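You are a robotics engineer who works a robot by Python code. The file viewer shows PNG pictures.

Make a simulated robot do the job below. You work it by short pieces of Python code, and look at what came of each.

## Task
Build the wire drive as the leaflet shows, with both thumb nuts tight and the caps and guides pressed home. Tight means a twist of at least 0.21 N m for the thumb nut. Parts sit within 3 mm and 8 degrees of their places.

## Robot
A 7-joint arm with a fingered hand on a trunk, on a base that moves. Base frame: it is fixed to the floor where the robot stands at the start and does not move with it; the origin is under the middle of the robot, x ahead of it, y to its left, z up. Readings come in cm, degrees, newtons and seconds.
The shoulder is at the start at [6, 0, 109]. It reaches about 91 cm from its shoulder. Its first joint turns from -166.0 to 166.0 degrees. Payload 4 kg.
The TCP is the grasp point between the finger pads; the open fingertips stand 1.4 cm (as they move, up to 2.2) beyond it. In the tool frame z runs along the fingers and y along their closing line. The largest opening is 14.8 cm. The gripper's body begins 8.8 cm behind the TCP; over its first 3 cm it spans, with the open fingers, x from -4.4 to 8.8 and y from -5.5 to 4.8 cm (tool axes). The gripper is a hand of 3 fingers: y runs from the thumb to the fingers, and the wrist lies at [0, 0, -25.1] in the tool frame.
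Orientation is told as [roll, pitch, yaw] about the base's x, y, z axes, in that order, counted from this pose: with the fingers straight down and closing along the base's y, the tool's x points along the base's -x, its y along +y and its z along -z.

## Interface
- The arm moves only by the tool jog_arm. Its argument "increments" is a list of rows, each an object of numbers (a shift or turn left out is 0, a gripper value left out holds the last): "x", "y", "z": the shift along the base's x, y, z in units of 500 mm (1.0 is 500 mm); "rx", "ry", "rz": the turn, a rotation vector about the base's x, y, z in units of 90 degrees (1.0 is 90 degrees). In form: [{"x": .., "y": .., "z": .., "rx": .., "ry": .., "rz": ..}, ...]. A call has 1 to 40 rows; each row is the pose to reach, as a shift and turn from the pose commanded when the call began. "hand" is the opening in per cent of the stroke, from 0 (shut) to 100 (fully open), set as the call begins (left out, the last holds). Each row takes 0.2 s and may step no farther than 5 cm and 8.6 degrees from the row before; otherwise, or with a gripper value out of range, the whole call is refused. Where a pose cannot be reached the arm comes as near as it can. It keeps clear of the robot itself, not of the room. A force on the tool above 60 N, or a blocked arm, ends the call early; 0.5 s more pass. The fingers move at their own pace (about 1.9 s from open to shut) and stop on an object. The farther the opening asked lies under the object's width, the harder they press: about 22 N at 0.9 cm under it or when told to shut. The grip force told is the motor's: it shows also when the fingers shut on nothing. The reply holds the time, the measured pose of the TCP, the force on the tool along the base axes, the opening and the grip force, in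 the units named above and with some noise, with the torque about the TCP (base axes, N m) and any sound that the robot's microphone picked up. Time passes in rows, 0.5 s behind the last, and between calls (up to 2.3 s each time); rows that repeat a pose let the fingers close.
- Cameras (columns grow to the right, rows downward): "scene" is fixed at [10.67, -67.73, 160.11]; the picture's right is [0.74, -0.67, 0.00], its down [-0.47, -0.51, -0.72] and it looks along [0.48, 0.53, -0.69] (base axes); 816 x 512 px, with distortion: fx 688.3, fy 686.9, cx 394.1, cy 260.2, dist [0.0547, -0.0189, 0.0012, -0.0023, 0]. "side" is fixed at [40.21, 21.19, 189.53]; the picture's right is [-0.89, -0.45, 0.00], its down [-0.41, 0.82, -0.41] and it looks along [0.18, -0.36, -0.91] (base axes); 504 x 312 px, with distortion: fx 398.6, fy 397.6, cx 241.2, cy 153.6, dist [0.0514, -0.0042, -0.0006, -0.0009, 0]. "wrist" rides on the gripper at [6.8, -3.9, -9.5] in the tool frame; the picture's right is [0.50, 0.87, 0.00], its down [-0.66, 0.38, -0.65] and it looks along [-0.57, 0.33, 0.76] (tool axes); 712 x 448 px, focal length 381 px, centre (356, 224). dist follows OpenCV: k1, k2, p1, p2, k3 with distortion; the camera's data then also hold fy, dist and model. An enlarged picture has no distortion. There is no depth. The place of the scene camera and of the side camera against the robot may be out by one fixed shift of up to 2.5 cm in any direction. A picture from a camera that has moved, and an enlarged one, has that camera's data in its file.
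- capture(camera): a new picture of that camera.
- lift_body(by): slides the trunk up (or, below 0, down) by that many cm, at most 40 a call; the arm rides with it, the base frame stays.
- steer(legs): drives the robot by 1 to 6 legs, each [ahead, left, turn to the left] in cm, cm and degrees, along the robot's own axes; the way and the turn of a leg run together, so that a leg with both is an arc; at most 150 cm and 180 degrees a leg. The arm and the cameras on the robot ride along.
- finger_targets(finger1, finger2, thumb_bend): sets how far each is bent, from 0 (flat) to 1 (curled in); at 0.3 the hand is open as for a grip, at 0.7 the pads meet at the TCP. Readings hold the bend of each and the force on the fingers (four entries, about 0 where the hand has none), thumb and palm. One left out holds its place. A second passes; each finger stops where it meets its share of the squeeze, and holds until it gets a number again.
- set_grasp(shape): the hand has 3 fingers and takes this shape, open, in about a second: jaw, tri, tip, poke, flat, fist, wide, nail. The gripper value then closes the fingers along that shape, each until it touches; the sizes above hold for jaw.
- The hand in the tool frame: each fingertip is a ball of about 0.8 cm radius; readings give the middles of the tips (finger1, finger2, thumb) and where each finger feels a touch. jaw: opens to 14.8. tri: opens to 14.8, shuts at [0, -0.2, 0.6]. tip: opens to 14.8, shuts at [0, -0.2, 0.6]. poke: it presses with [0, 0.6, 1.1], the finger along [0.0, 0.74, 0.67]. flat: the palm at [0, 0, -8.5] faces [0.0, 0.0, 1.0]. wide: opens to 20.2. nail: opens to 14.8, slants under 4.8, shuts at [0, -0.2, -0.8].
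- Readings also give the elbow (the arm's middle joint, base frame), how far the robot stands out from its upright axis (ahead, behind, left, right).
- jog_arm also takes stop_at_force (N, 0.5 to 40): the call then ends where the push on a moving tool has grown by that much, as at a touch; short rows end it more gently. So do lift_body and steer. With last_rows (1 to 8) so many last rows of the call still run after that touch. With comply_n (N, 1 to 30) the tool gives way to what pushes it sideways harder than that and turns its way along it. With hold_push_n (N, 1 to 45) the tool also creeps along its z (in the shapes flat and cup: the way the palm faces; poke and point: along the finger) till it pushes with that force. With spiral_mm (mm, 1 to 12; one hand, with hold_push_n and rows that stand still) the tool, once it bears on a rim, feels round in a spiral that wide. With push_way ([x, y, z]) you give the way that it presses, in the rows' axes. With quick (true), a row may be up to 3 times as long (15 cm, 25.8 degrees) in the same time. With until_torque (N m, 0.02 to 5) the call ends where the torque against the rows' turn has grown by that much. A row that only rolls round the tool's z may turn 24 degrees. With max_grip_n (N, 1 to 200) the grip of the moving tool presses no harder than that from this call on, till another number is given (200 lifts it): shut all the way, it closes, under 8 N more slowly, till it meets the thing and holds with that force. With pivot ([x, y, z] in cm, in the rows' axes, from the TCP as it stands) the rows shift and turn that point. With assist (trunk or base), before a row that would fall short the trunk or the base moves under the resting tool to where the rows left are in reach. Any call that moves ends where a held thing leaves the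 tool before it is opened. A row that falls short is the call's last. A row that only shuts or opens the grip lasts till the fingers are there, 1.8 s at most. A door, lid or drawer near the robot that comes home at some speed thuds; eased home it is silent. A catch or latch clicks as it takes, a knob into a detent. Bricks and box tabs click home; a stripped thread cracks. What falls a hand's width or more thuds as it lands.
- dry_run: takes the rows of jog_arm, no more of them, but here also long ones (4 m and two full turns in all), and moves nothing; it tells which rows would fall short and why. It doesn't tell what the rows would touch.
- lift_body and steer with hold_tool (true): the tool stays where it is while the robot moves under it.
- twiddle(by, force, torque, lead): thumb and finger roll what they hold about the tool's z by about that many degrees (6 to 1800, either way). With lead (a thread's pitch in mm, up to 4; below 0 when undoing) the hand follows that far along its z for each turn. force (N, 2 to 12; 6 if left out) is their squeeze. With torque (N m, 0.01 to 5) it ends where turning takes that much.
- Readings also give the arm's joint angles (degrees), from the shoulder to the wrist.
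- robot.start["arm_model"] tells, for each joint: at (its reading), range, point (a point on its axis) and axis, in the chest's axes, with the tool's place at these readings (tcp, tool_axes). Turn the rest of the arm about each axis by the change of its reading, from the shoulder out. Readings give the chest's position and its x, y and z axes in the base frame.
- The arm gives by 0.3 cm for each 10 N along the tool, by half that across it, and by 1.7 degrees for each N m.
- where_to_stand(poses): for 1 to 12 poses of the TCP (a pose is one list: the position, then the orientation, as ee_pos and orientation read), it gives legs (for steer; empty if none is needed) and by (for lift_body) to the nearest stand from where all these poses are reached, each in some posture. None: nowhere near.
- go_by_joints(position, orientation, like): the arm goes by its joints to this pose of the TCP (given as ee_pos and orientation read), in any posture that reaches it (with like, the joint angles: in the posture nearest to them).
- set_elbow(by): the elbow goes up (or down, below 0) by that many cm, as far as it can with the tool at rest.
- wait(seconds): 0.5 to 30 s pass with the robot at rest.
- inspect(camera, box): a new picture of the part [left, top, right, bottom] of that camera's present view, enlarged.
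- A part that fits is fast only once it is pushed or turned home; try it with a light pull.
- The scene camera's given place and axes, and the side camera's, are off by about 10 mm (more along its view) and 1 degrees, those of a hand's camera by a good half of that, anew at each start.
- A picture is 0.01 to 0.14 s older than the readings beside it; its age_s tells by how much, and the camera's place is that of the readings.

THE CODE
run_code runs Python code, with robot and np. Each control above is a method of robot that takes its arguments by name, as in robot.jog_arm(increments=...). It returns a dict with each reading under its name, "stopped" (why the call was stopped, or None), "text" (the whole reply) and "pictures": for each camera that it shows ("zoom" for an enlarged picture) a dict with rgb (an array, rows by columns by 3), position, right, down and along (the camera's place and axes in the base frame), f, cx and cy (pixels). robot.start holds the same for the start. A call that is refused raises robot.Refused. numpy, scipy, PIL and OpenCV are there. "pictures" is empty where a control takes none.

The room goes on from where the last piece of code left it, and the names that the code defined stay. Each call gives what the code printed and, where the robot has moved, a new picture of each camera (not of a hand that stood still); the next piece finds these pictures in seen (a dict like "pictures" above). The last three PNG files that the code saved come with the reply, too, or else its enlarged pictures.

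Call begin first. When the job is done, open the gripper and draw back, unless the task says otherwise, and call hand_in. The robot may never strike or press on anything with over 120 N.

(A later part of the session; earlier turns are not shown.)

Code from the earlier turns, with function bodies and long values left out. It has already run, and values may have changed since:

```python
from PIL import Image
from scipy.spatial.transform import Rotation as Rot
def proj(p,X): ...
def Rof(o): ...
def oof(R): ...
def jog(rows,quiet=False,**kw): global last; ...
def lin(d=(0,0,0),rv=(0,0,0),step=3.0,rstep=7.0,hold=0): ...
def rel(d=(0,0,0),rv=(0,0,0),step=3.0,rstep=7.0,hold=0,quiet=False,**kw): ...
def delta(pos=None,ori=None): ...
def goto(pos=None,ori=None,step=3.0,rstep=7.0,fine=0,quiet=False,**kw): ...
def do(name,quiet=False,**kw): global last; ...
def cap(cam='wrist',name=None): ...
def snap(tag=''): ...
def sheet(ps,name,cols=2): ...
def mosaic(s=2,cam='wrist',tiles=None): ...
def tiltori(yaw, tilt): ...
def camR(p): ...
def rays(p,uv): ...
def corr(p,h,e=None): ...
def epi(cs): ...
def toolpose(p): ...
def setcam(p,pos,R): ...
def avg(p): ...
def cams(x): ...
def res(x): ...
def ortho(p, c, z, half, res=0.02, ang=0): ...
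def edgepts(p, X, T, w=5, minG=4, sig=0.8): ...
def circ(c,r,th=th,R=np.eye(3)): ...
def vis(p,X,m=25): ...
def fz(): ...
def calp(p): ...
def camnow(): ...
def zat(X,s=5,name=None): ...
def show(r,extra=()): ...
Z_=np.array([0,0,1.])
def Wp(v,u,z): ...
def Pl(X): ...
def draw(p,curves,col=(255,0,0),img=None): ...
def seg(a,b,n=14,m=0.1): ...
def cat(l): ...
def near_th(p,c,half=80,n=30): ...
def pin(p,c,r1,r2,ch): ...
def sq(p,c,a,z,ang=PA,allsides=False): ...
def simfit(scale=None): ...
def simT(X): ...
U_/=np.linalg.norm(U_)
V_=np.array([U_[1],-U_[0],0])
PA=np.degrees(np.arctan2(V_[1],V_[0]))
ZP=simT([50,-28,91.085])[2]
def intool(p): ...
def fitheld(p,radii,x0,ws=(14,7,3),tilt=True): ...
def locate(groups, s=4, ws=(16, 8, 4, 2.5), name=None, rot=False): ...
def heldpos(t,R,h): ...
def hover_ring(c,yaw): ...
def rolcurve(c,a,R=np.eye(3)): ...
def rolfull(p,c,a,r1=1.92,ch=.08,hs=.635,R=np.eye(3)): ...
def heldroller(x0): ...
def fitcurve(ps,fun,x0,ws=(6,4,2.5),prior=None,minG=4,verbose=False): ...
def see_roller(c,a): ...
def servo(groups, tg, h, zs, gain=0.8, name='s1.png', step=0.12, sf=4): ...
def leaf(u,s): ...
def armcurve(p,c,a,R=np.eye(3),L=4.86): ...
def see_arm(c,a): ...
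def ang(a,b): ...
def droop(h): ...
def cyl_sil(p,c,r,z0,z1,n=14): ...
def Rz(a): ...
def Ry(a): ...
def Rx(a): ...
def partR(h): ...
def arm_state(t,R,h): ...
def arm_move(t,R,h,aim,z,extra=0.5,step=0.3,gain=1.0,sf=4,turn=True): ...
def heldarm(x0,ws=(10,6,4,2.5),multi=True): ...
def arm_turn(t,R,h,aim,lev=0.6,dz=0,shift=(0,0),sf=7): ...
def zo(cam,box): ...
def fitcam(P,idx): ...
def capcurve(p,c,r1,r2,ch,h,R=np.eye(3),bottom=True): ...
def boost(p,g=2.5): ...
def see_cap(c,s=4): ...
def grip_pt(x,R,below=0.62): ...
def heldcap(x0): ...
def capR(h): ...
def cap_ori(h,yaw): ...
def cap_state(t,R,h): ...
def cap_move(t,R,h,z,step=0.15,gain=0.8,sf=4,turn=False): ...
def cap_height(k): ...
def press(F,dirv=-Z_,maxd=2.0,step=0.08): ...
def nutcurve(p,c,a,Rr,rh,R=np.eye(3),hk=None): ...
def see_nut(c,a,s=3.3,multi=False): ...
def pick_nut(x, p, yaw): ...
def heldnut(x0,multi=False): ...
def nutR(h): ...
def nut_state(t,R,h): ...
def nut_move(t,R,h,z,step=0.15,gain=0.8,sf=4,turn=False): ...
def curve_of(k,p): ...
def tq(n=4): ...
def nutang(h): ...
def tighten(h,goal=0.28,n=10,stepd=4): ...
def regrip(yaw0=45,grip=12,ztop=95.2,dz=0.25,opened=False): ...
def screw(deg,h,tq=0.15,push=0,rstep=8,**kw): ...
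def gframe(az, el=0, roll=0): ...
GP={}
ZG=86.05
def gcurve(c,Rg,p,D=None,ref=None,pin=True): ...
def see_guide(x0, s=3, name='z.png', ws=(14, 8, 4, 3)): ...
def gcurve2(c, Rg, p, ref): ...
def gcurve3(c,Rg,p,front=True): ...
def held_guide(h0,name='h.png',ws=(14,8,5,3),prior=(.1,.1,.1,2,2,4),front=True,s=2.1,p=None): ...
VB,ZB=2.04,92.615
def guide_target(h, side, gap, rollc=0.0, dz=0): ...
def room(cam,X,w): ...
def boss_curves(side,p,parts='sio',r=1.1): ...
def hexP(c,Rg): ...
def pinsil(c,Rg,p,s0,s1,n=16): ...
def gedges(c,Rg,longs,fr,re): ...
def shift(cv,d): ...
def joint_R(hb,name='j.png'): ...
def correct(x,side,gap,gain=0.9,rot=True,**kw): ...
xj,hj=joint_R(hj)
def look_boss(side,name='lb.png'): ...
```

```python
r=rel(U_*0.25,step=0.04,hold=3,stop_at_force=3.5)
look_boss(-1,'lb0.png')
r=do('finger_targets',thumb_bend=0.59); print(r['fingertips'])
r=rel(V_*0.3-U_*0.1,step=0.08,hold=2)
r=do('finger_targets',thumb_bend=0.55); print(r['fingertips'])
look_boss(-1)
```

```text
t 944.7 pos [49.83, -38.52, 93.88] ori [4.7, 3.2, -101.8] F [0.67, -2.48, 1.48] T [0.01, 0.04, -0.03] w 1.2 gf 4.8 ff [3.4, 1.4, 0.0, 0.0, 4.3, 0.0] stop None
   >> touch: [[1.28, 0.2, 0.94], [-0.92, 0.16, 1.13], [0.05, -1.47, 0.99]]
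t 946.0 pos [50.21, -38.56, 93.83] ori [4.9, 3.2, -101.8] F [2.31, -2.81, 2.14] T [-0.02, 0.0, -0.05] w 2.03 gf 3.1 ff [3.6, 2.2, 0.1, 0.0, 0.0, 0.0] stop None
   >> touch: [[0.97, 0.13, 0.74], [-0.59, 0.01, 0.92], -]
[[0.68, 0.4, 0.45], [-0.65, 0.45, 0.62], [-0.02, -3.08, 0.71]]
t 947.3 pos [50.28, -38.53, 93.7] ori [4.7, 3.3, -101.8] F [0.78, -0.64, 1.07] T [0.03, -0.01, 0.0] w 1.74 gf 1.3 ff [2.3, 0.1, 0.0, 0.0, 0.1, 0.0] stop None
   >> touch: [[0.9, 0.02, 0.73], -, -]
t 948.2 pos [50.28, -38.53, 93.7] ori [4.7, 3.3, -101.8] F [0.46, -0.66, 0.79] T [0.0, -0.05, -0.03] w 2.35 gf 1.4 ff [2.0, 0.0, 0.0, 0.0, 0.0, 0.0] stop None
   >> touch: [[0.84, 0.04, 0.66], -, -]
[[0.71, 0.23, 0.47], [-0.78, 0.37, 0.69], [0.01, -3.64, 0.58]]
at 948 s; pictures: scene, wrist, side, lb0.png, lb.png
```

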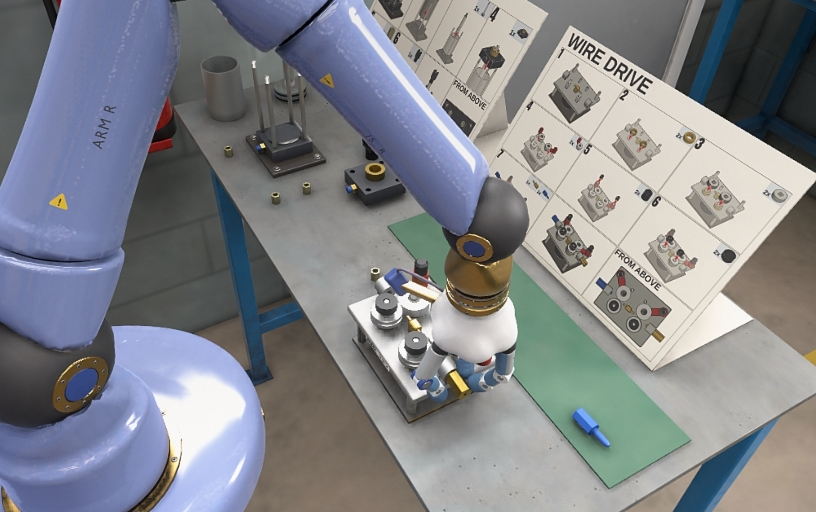

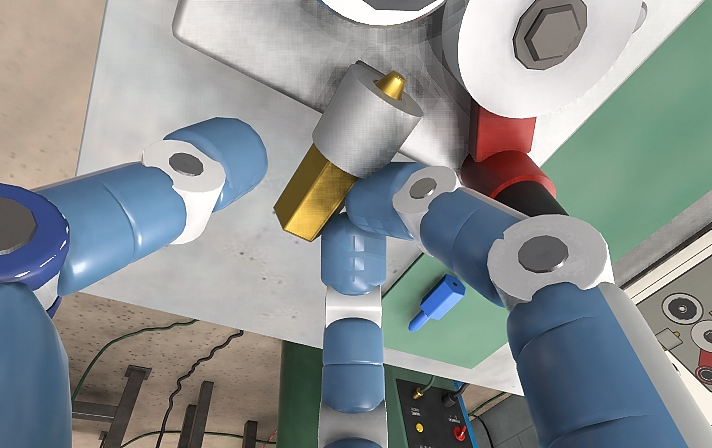

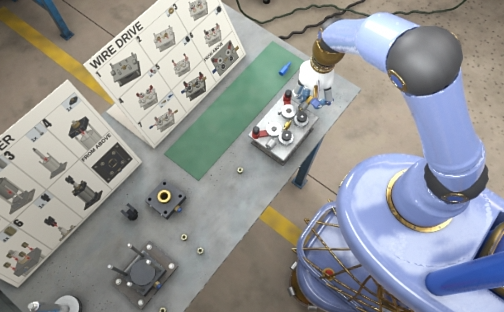

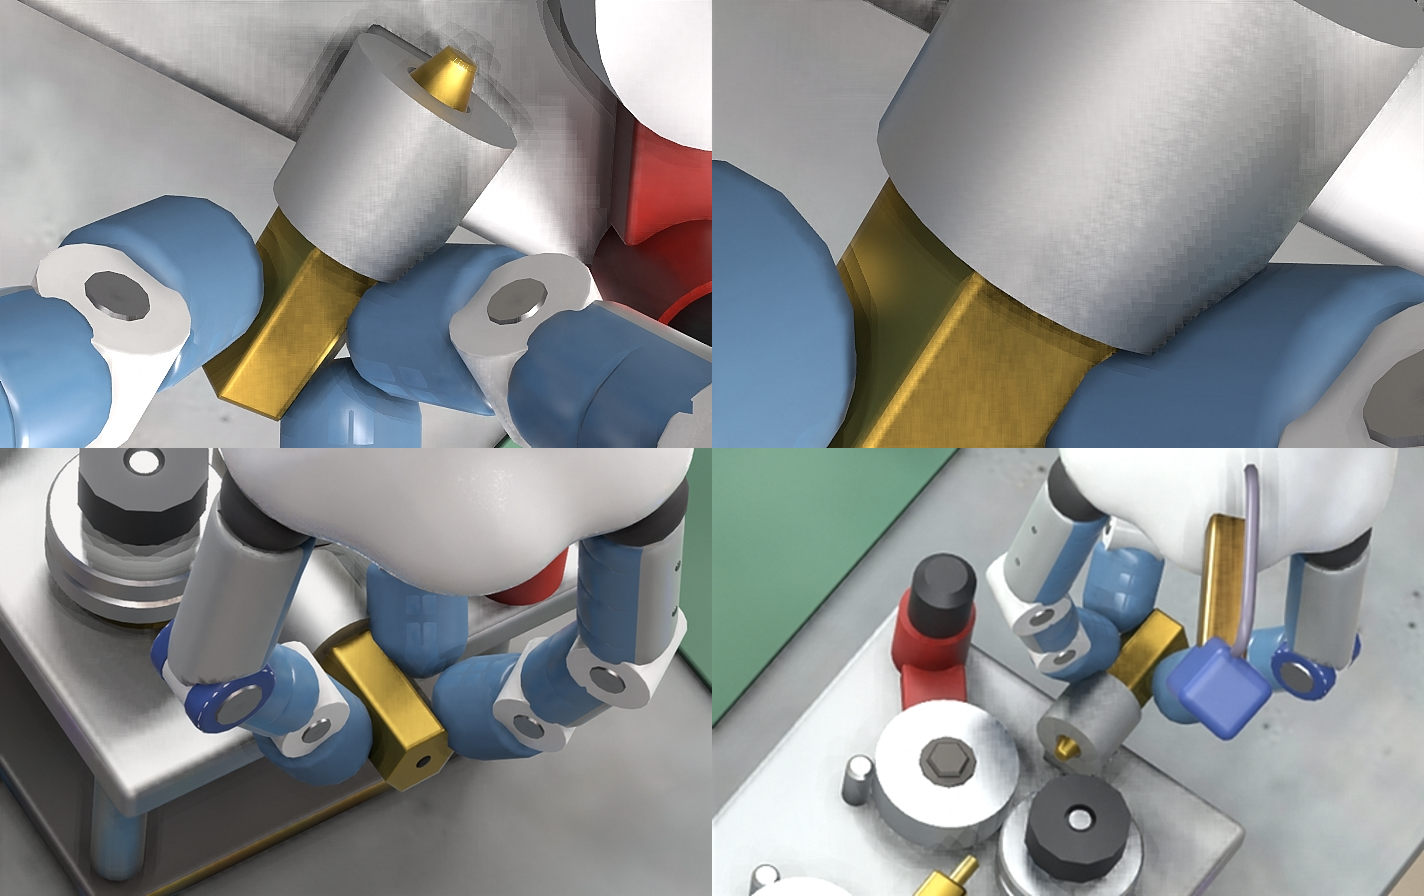

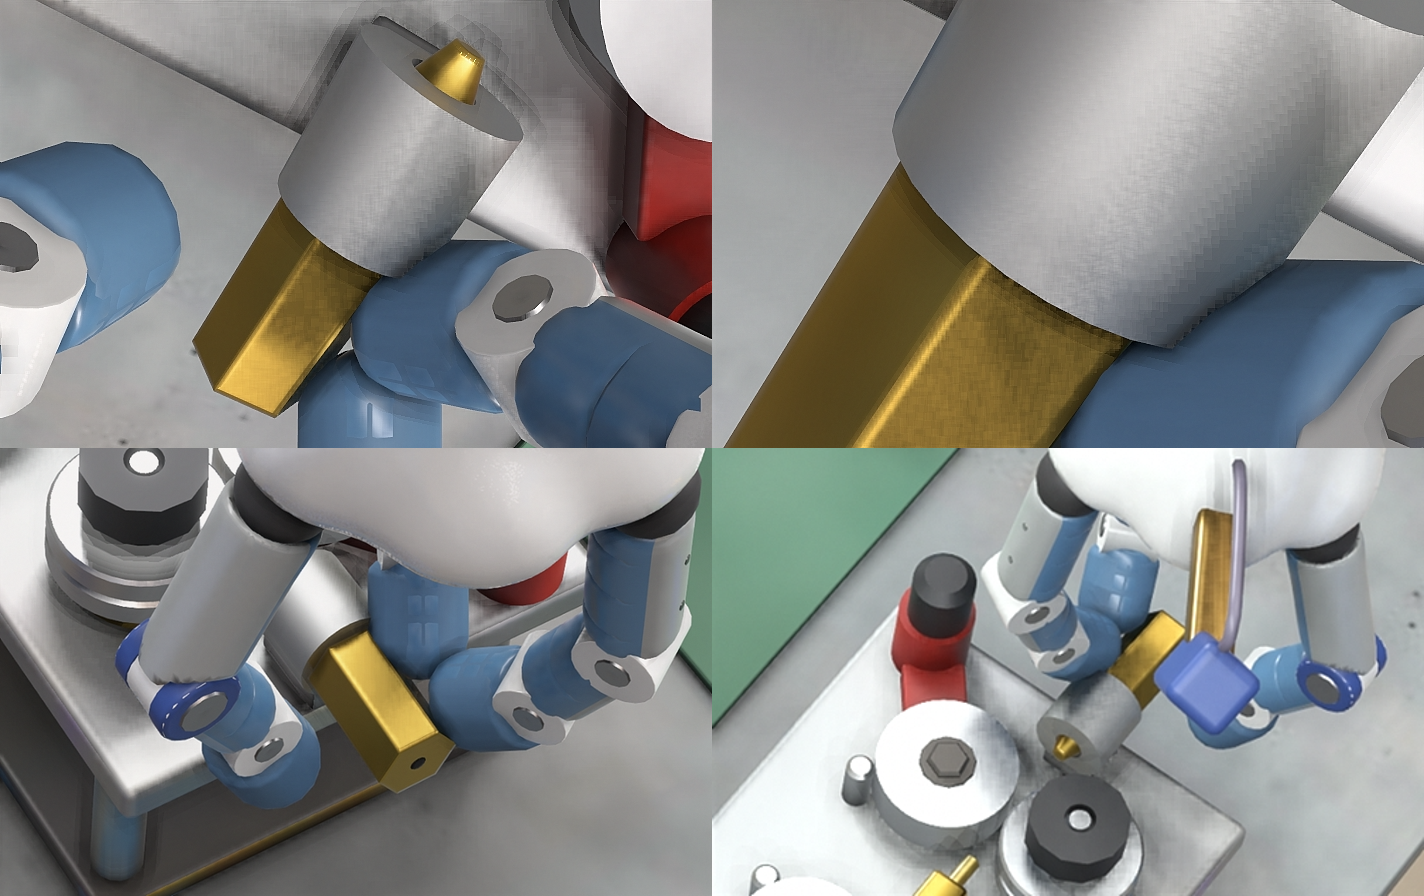

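```python
r=rel(V_*0.35-U_*0.12,step=0.08,hold=3); print(r['fingertips'])
r=do('wait',seconds=1)
look_boss(-1)
```

```text
t 949.9 pos [50.52, -38.83, 93.74] ori [4.6, 3.3, -101.8] F [0.01, -0.21, -0.19] T [0.01, 0.01, -0.01] w 2.31 gf 0.0 ff [0.1, 0.0, 0.0, 0.0, 0.0, 0.1] stop None
[[0.7, 0.12, 0.52], [-0.74, 0.41, 0.6], [0.01, -3.64, 0.58]]
t 950.9 pos [50.52, -38.83, 93.75] ori [4.6, 3.3, -101.8] F [0.2, 0.05, 0.18] T [-0.03, -0.03, -0.01] w 2.31 gf 0.0 ff [0.1, 0.1, 0.1, 0.0, 0.0, 0.1] stop None
at 951 s; pictures: scene, wrist, side, lb.png
```

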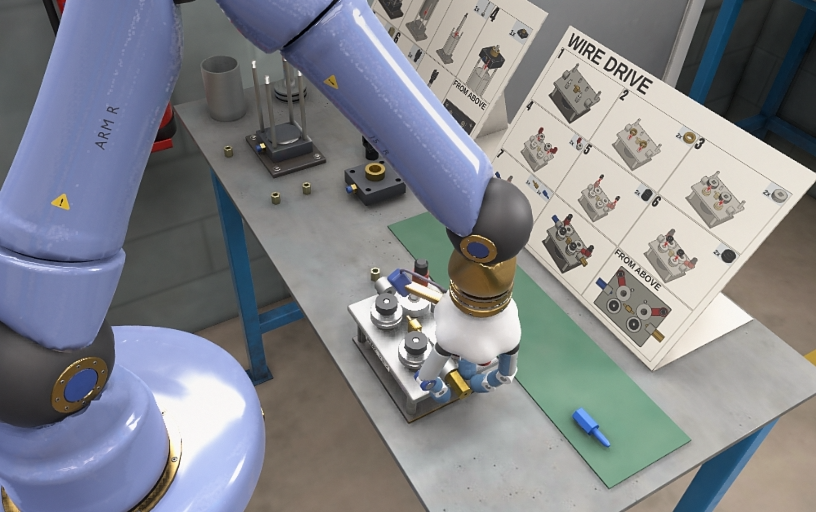

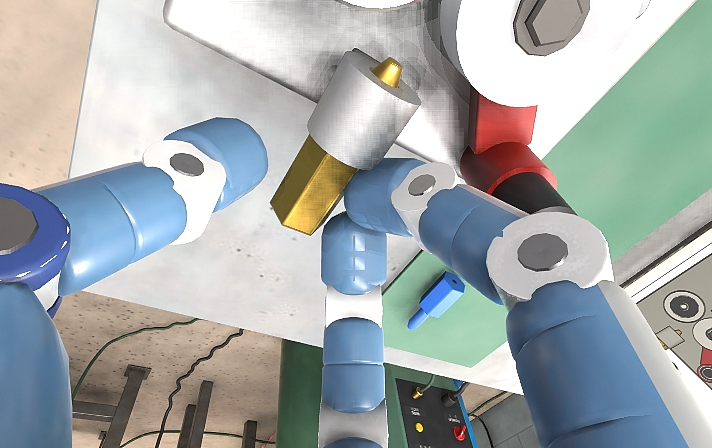

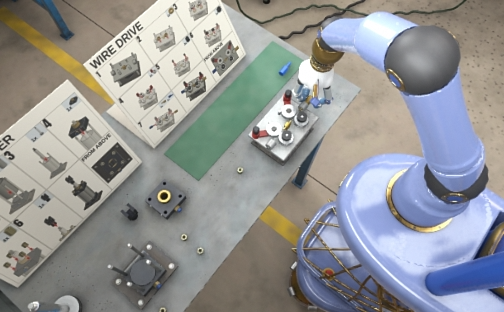

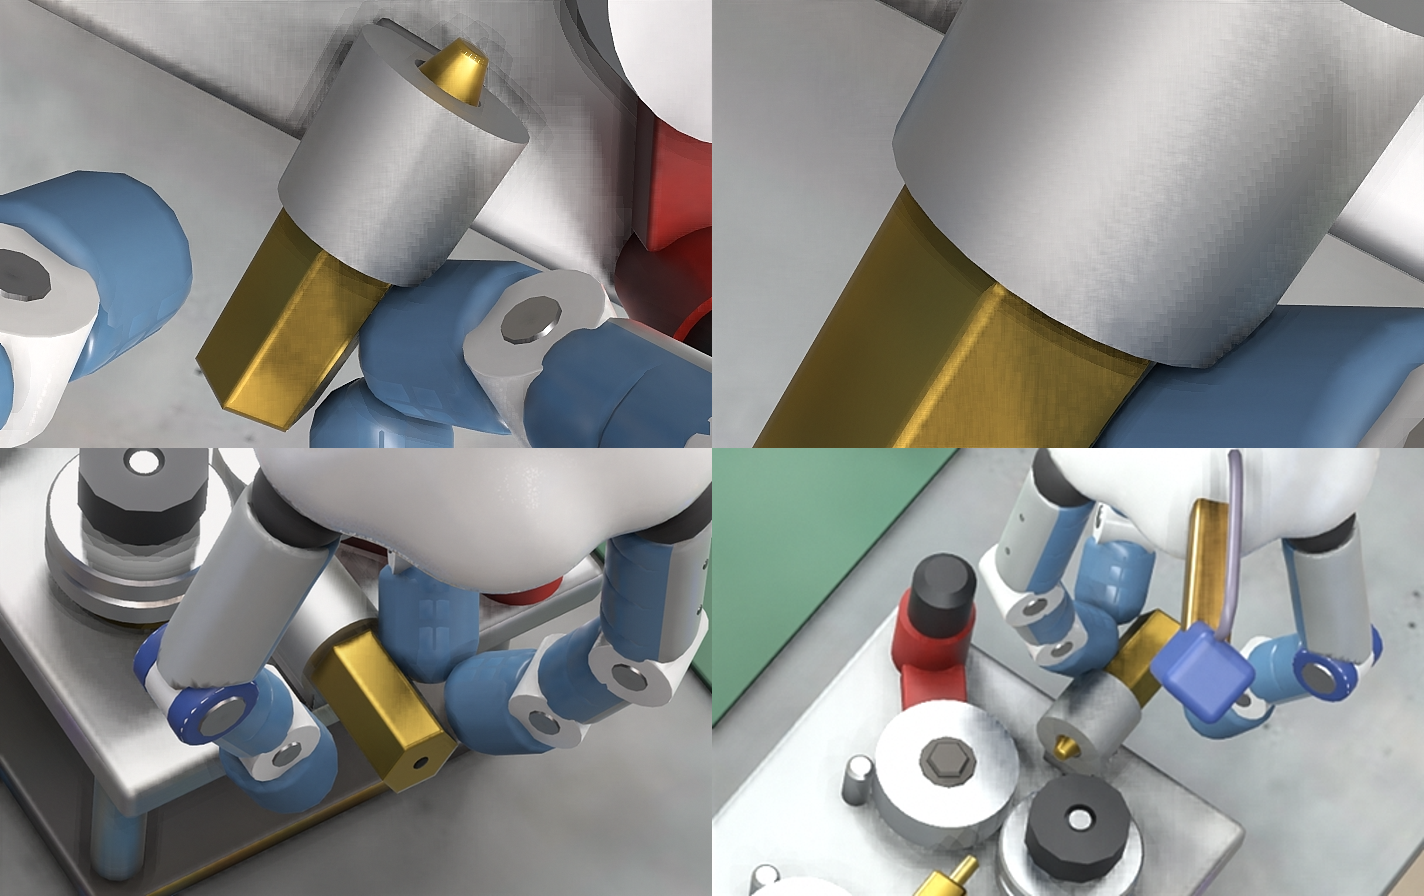

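```python
r=rel(-U_*0.8+V_*0.15,step=0.15,hold=1,stop_at_force=3.5)
def seated(side,x0=None,name='j.png',useroom=True):
    pw=zat(Wp(VB,side*8.6,ZB),2.1); ps=room('scene',Wp(VB,side*9,ZB),100); pd=room('side',Wp(VB,side*8.6,ZB),64)
    for p,k in zip((pw,ps,pd),('w','s','d')): p['k']=k
    az=PA-90*side; c0=Wp(VB,side*8.4,ZB)
    x0=np.r_[c0,az,0,0,np.zeros(3),0.023,0.043,0.137,-0.146] if x0 is None else x0
    G0=gframe(*x0[3:6])
    def vis(p):
        cam=np.array(p['position']); ang=np.radians(np.arange(6)*60.+30)
        v=[(cam-c0)@(np.cos(t)*G0[:,1]+np.sin(t)*G0[:,2])-0.8>0 for t in ang]
        longs=[i for i in range(6) if v[i] or v[i-1]]; rear=(cam-(c0-G0[:,0]*2.8))@G0[:,0]<0; front=(cam-c0)@G0[:,0]<0
        return longs,([i for i in range(6) if v[i]] if front else []),(list(range(6)) if rear else [i for i in range(6) if v[i]])
    P=[pw,ps,pd] if useroom else [pw]
    for p in P: p['vis']=vis(p); p['b']=boss_curves(side,p)
    def fun(x,p):
        c,G=x[:3],gframe(*x[3:6]); d={'w':x[6:9],'s':p['right']*x[9]+p['down']*x[10],'d':p['right']*x[11]+p['down']*x[12]}[p['k']]
        return shift(cat([p['b']]+gedges(c,G,*p['vis'])),d)
    x,er,n=fitcurve(P,fun,x0,ws=(16,10,6,4,2.5),prior=[.1]*3+[2,2,10]+[.2]*3+[.05]*4)
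    print('shoulder dv,gap,dz',(Pl(x[:3])-[VB,side*8.4,ZB])*[1,side,1],'az err',x[3]-az,'el',x[4],'roll',x[5],'off',x[6:],er,n,'true tcp',Pl(pw['t']-x[6:9]))
    ims=[np.array(Image.fromarray(draw(p,[fun(x,p)[0]])).resize((712,448))) for p in P]; sheet(ims,name); return x
xs=seated(-1)
```

```text
t 952.5 pos [50.77, -39.36, 93.78] ori [4.6, 3.3, -101.7] F [-0.1, -0.4, 0.7] T [0.01, 0.01, -0.01] w 2.31 gf 0.0 ff [0.1, 0.1, 0.0, 0.0, 0.0, 0.0] stop None
shoulder dv,gap,dz [-0.003  0.037 -0.053] az err -0.41535166785295985 el 2.047188193673217 roll -0.23431306170453528 off [ 0.072  0.068  0.068  0.02   0.041  0.129 -0.136] 0.24 438 true tcp [  3.529 -10.74   93.74 ]
at 953 s; pictures: scene, wrist, side, j.png
```

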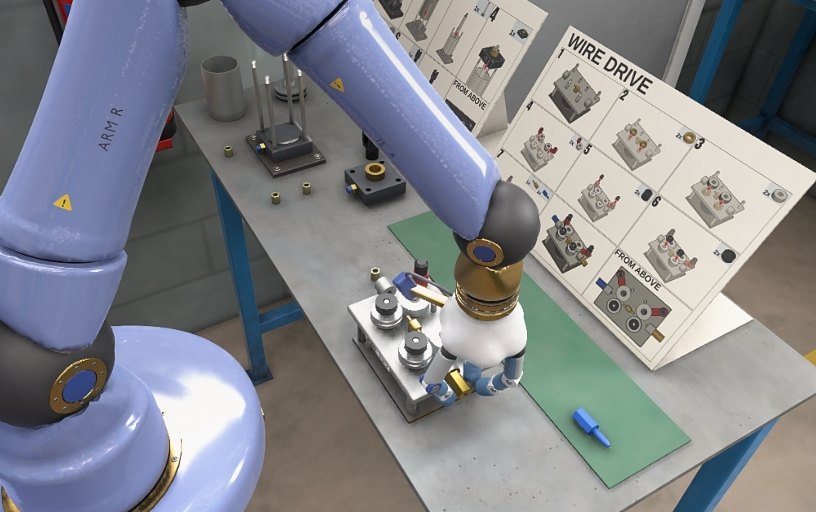

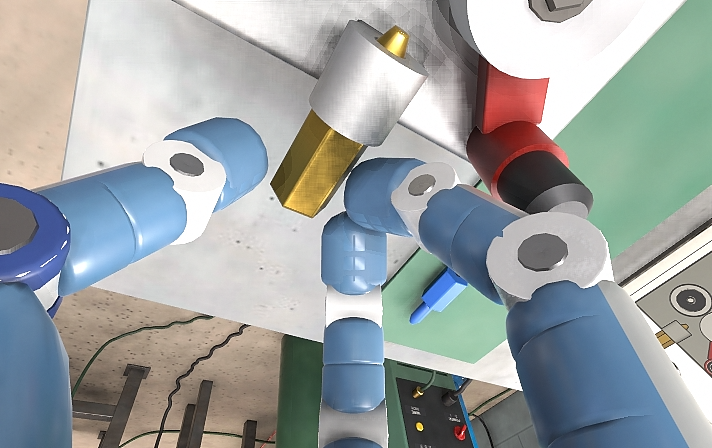

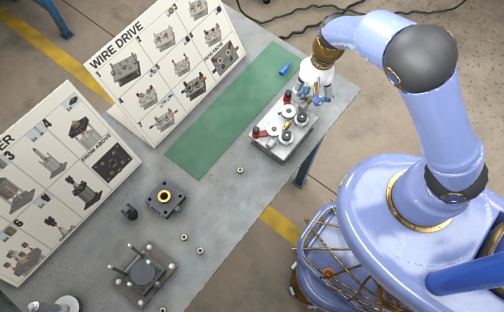

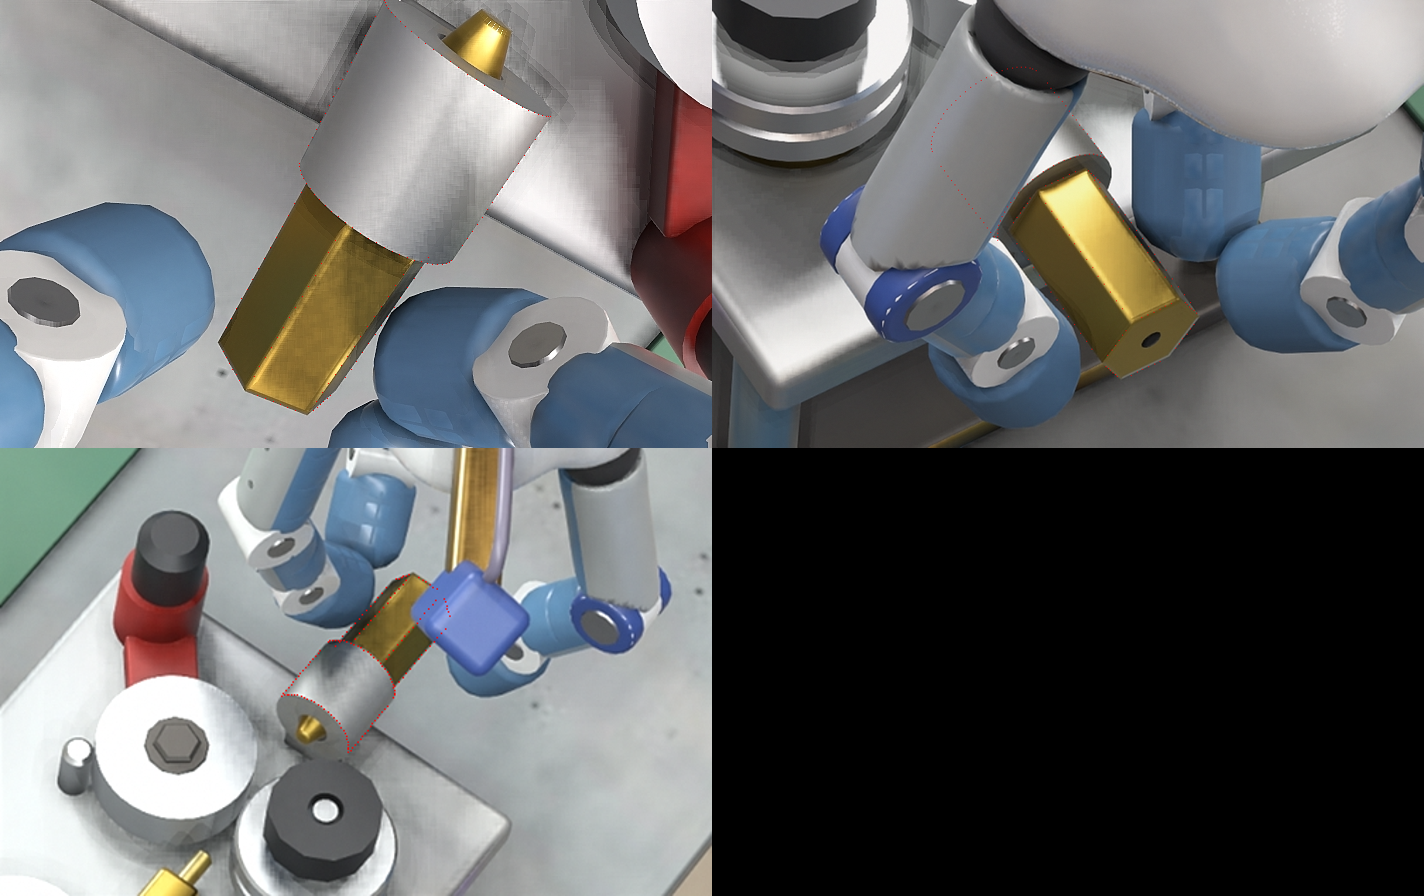

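```python
r=rel(-U_*5.5+V_*0.1,step=0.5,stop_at_force=4)
r=rel(Z_*2,step=1,quiet=True)
r=rel(hold=6,hand=0,max_grip_n=12); print(r['fingertips'],r['bend'])
Rp=Rot.from_rotvec(V_*np.radians(50)).as_matrix()@Rof([0,0,PA-90]); print(Rp[:,2]@U_,oof(Rp))
f1=np.array([0.7,0.4,0.6]); tP=Wp(VB,-11.2-0.8-1.5,ZB)-Rp@f1
d,rv=delta(tP,oof(Rp)); print(robot.dry_run(increments=lin(d,rv,3,7,0))['text'][:400])
```

```text
t 955.3 pos [49.59, -44.95, 93.62] ori [4.6, 3.3, -101.7] F [-0.8, -0.6, -0.7] T [-0.01, 0.0, -0.02] w 2.28 gf 0.0 ff [0.0, 0.1, 0.0, 0.1, 0.0, 0.1] stop None
t 959.1 pos [49.63, -45.07, 95.74] ori [4.6, 3.3, -101.8] F [0.08, 0.07, 0.01] T [0.03, 0.05, 0.01] w 0.03 gf 11.8 ff [0.0, 0.1, 0.1, 0.0, 0.1, 0.0] stop None
[[0.37, 0.16, 0.71], [-0.43, 0.25, 0.66], [0.05, -0.74, 0.55]] [0.7, 0.7, 0.7]
0.7660444431189779 [   0.      50.    -102.265]
every row is in reach
fingertips at the last pose, as now bent (base frame): [[48.2, -41.7, 92.4], [48.2, -42.4, 91.6], [47.3, -41.9, 92.1]]
at 959 s; pictures: scene, wrist, side
```

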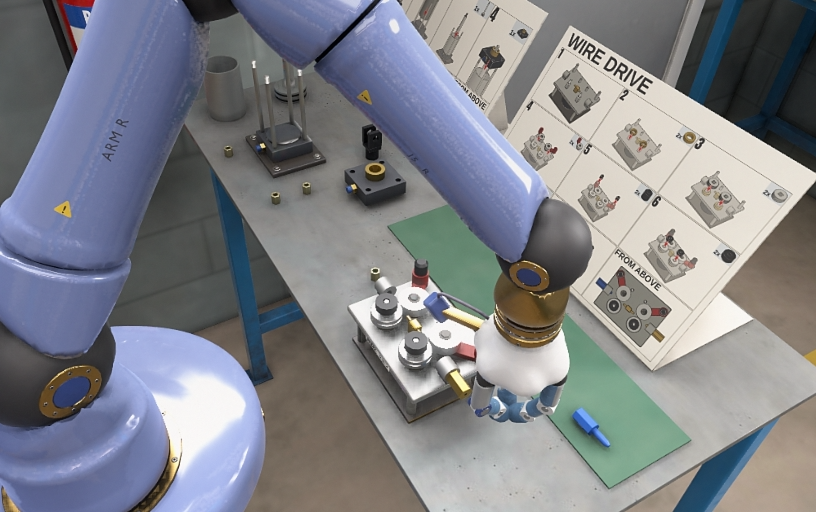

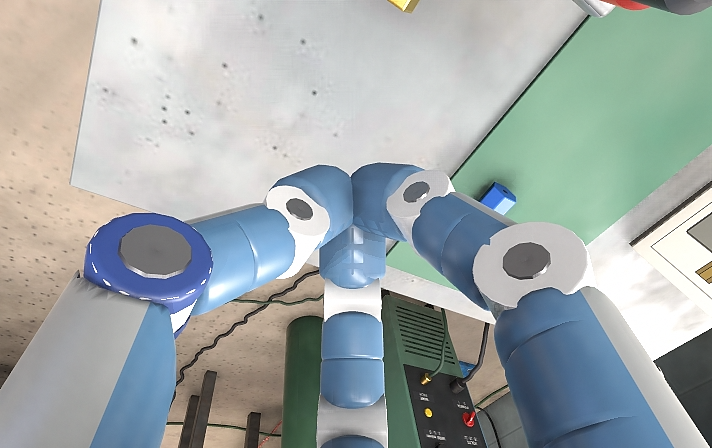

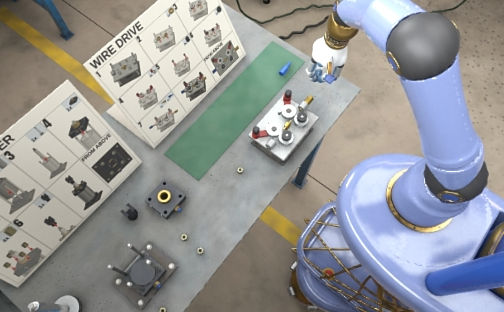

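```python
f1=np.array([0.7,0.38,0.65]); tP=Wp(VB,-11.2-0.95-1.2,ZB)-Rp@f1
goto(tP-U_*2+Z_*0.5,oof(Rp),rstep=5)
goto(tP,oof(Rp),step=0.3,stop_at_force=4)
rel(hold=2,quiet=True)
xs=seated(-1)
```

```text
t 961.6 pos [47.4, -44.38, 93.07] ori [0.2, 49.8, -102.2] F [0.0, -0.8, 0.0] T [-0.02, -0.01, 0.03] w 0.03 gf 12.0 ff [0.0, 0.0, 0.0, 0.1, 0.0, 0.0] stop None
t 963.4 pos [48.08, -42.6, 92.49] ori [-0.6, 50.1, -102.8] F [0.6, 0.3, 0.5] T [0.03, 0.0, -0.02] w 0.03 gf 12.1 ff [0.1, 0.0, 0.0, 0.0, 0.0, 0.1] stop None
shoulder dv,gap,dz [-0.046  0.025 -0.176] az err -0.7092017438113629 el 1.2546500286452293 roll 4.790991841250802 off [-0.006  0.066 -0.001  0.022  0.039  0.126 -0.142] 0.35 463 true tcp [  1.757 -14.371  92.478]
at 964 s; pictures: scene, wrist, side, j.png
```

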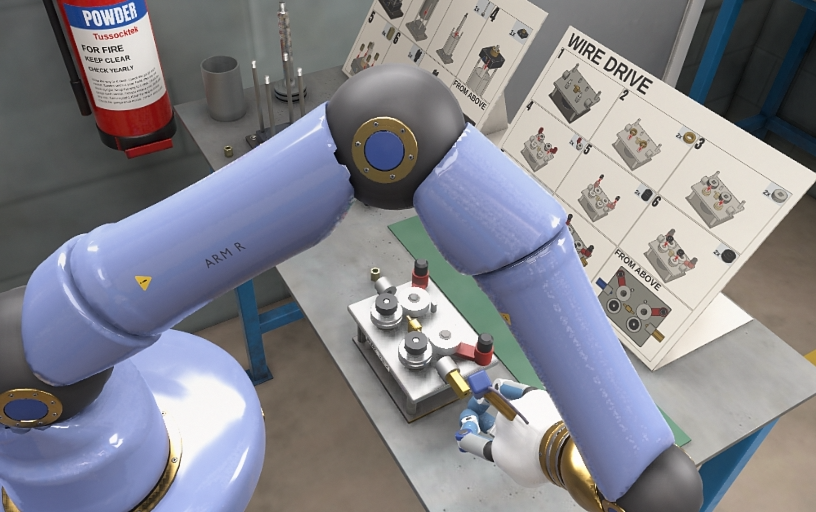

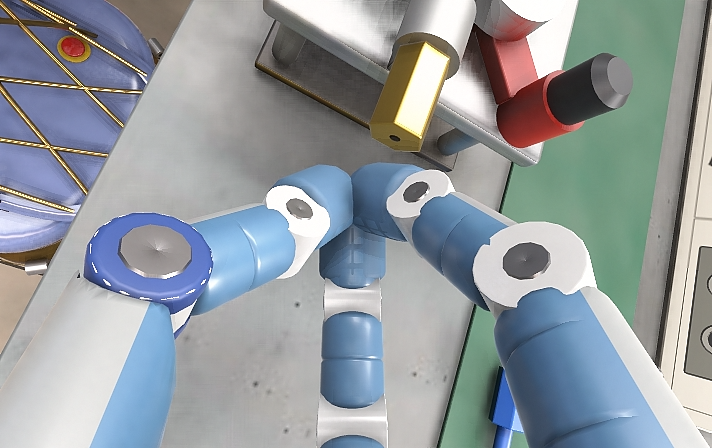

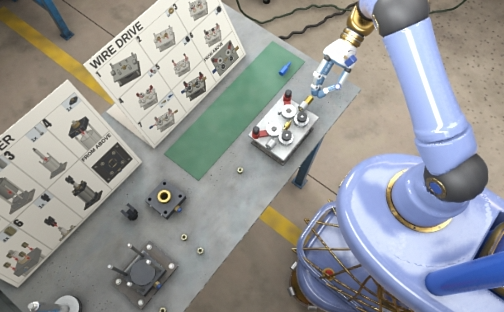

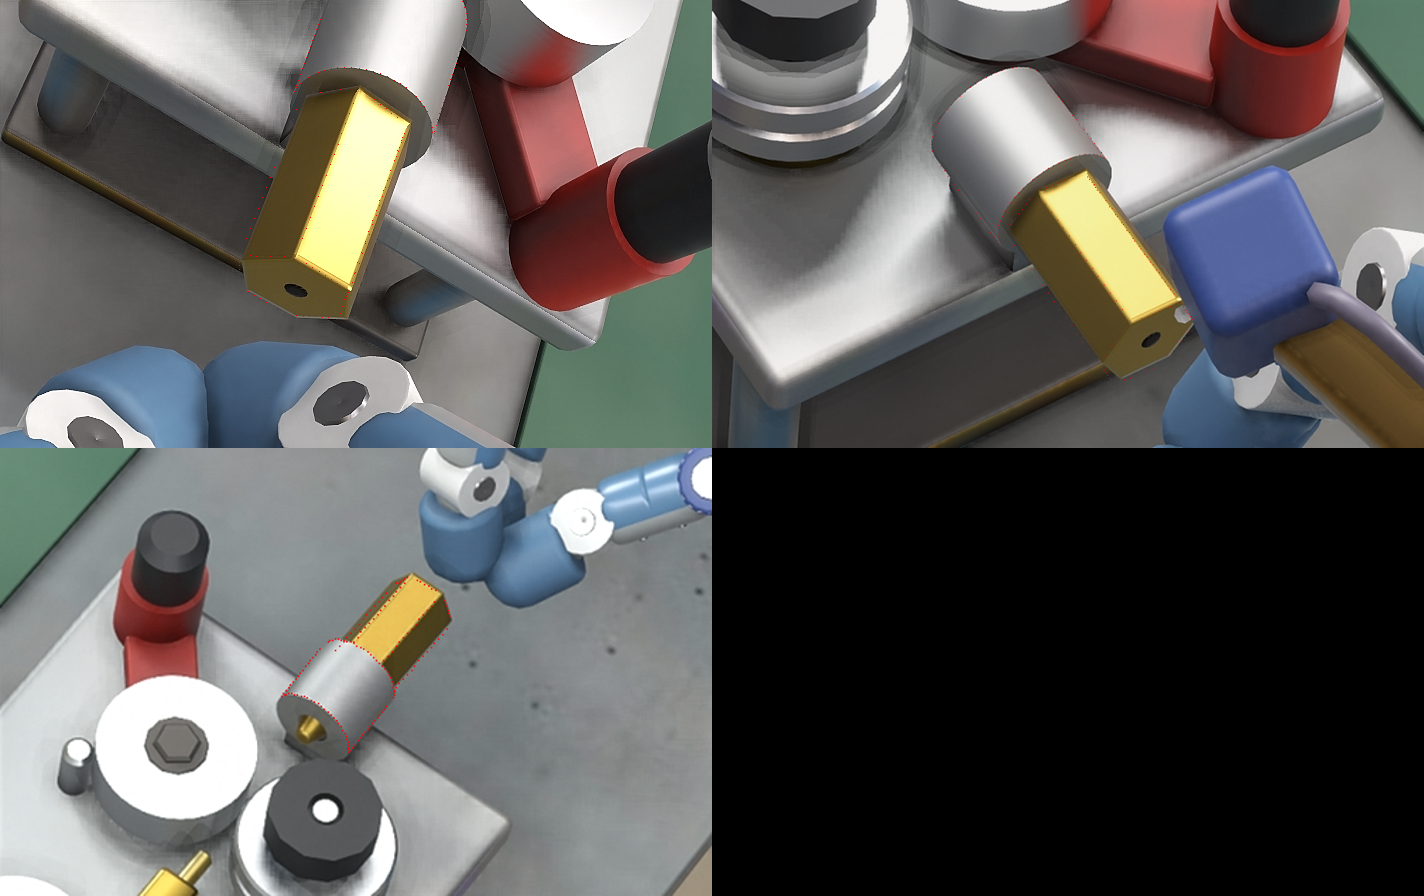

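```python
pref=room('scene',Wp(-3,-8.4,ZP),80)
r=rel(U_*1.8,step=0.08,stop_at_force=3.5)
r=rel(hold=10,hold_push_n=8,push_way=list(map(float,U_)))
look_boss(-1)
```

```text
t 968.9 pos [48.3, -41.31, 92.62] ori [-0.4, 50.1, -102.6] F [-0.5, -1.1, 0.2] T [-0.02, 0.0, -0.01] w 0.03 gf 12.4 ff [0.0, 0.0, 0.0, 0.0, 0.1, 0.0] stop stopped in row 21: the force on the tool changed by as much as was asked; the commanded pose now lies on the row's line, as far along as the tool got
   >> heard: snap
   >> stopped in row 21: the force on the tool changed by as much as was asked; the commanded pose now lies on the row's line, as far along as the tool got
t 971.2 pos [48.36, -41.21, 92.46] ori [-0.4, 50.1, -102.7] F [-1.09, -6.38, 2.19] T [0.02, 0.01, -0.02] w 0.03 gf 12.4 ff [0.0, 0.0, 0.0, 0.0, 0.0, 0.1] stop None
at 971 s; pictures: scene, wrist, side, lb.png
```

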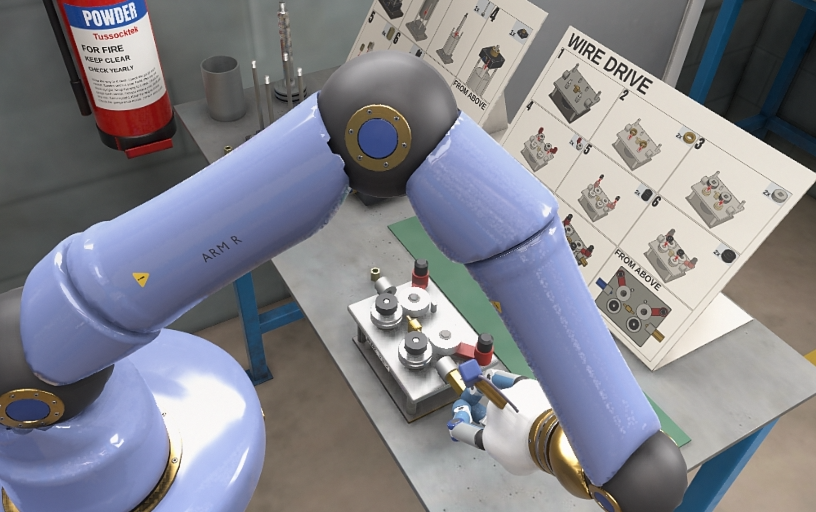

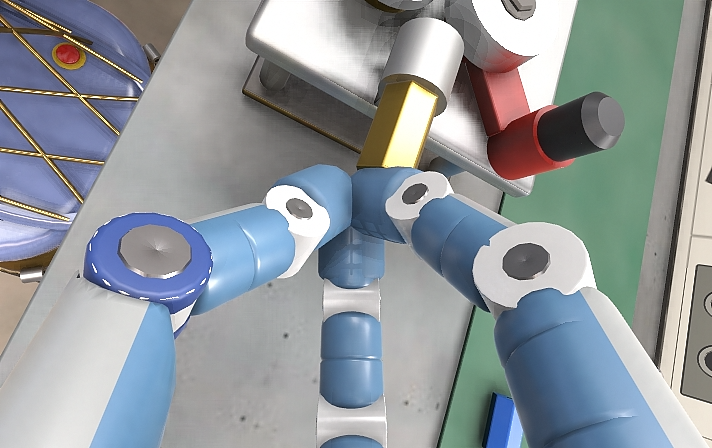

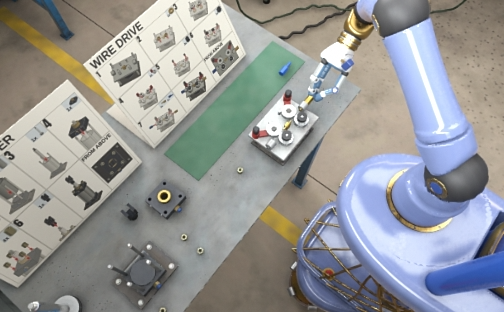

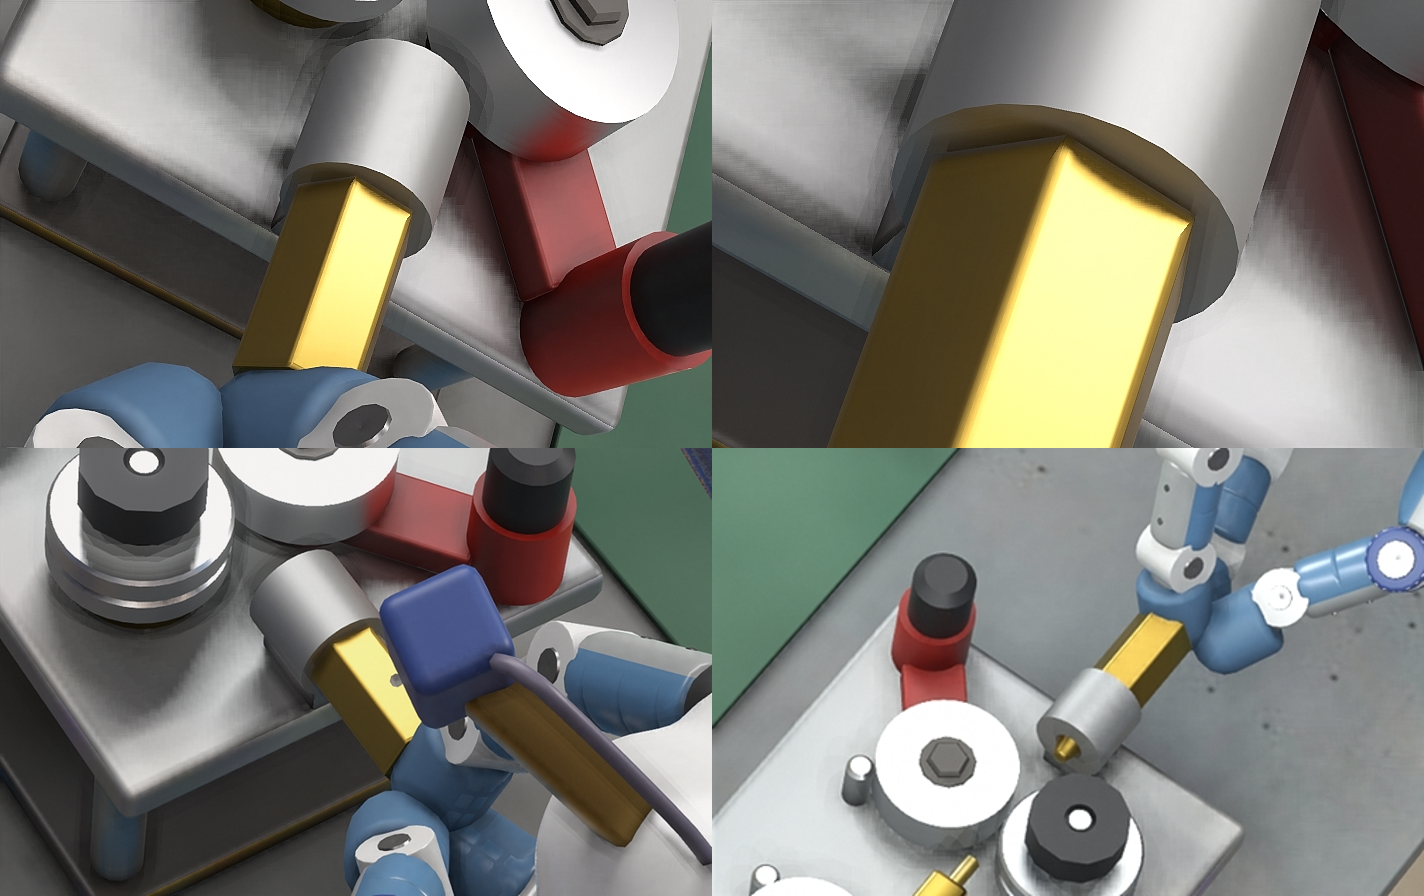

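```python
r=rel(hold=8,hold_push_n=12,push_way=list(map(float,U_)))
r=rel(-U_*1.5,step=0.15,hold=2)
xs=seated(-1)
p2_=room('scene',Wp(-3,-8.4,ZP),80)
import cv2
print('plate shift px',cv2.phaseCorrelate(pref['rgb'][:,:400].mean(2).astype(np.float32),p2_['rgb'][:,:400].mean(2).astype(np.float32)))
```

```text
t 973.3 pos [48.34, -41.05, 92.48] ori [-0.5, 50.1, -102.7] F [-2.22, -10.82, 2.01] T [0.07, 0.0, 0.03] w 0.03 gf 12.0 ff [0.1, 0.1, 0.0, 0.1, 0.0, 0.1] stop None
t 975.8 pos [48.37, -42.09, 92.39] ori [-0.5, 50.1, -102.6] F [-0.23, -0.2, -0.29] T [0.01, 0.04, 0.01] w 0.03 gf 12.3 ff [0.0, 0.1, 0.0, 0.0, 0.1, 0.0] stop None
shoulder dv,gap,dz [ 0.054 -0.16  -0.317] az err 0.2994967609774193 el 0.14384825401251436 roll 3.706177795757956 off [ 0.086  0.001  0.042  0.025  0.037  0.139 -0.128] 0.29 451 true tcp [  1.794 -13.779  92.465]
plate shift px ((0.007673282509529145, -0.00931459908144916), 0.9364640203118324)
at 976 s; pictures: scene, wrist, side, j.png
```

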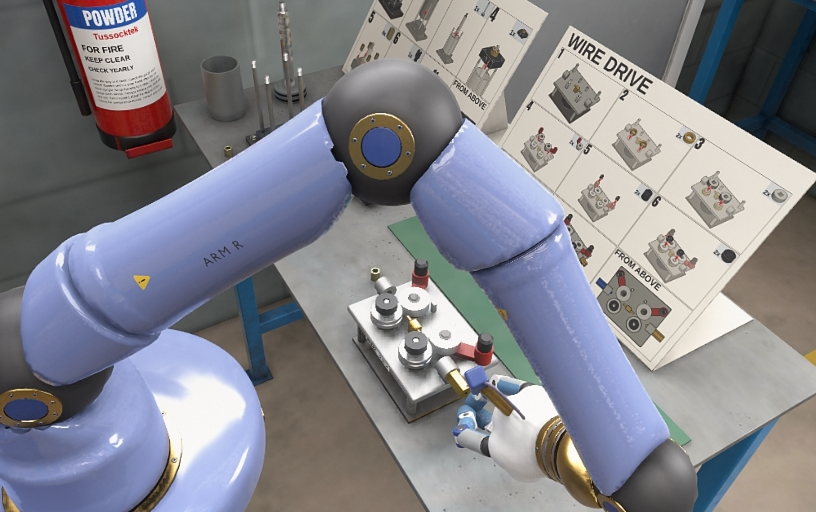

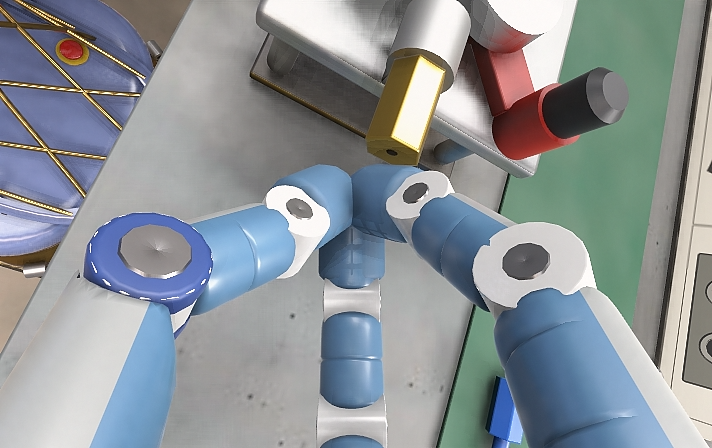

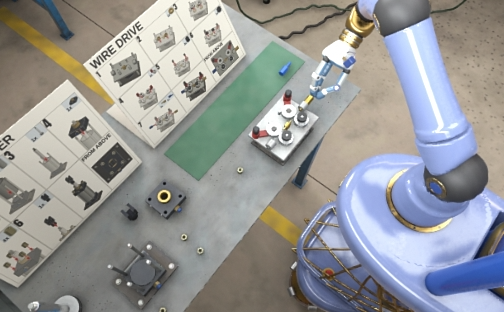

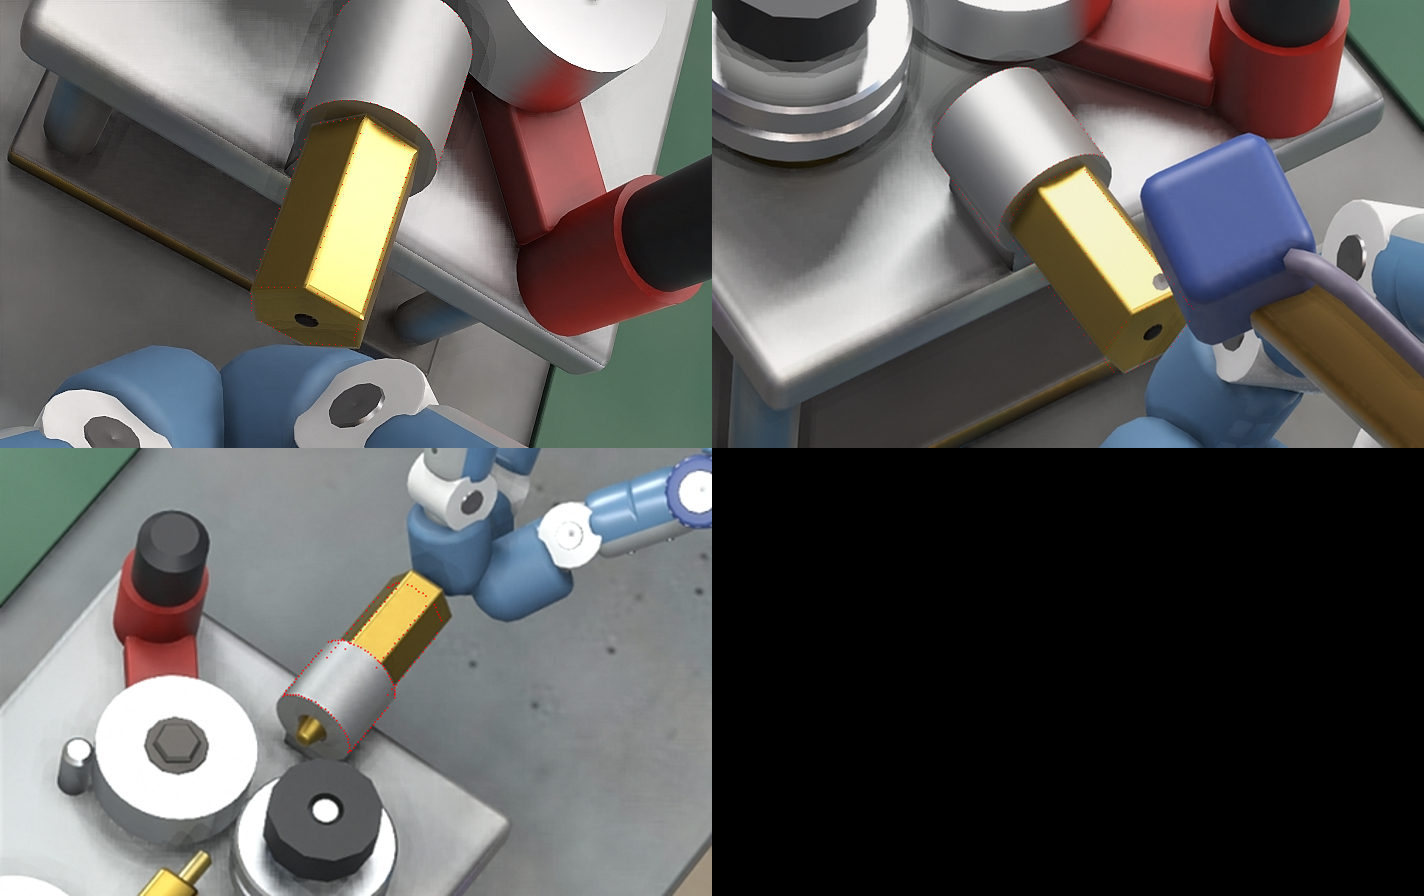

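```python
rel(-U_*2+Z_*2,step=1,quiet=True)
xb=GP['blue'].copy(); a=gframe(xb[2])[:,0]; cb=np.array([xb[0],xb[1],ZG])-a*1.4
goto(Wp(5,-17.5,97),[0,0,-98],rstep=6,hand=40)
goto([cb[0]+1.2,cb[1]+1.0,91.5],[0,0,-98],hand=40)
rel(hold=2,quiet=True)
p=zat(cb+a*1.2,2.5); Image.fromarray(draw(p,[gcurve(cb+a*1.4,gframe(xb[2]),p)[0]])).save('z.png')
```

```text
t 979.2 pos [50.74, -46.29, 97.16] ori [0.1, 0.0, -97.8] F [-0.9, 0.3, -0.1] T [0.02, 0.01, -0.04] w 5.92 gf 0.1 ff [0.0, 0.0, 0.0, 0.1, 0.0, 0.0] stop None
t 980.7 pos [62.12, -48.08, 91.53] ori [-0.2, 0.1, -98.0] F [-0.4, 0.1, 0.6] T [-0.01, 0.01, -0.01] w 5.92 gf 0.1 ff [0.0, 0.0, 0.0, 0.1, 0.1, 0.0] stop None
at 981 s; pictures: scene, wrist, side, z.png
```

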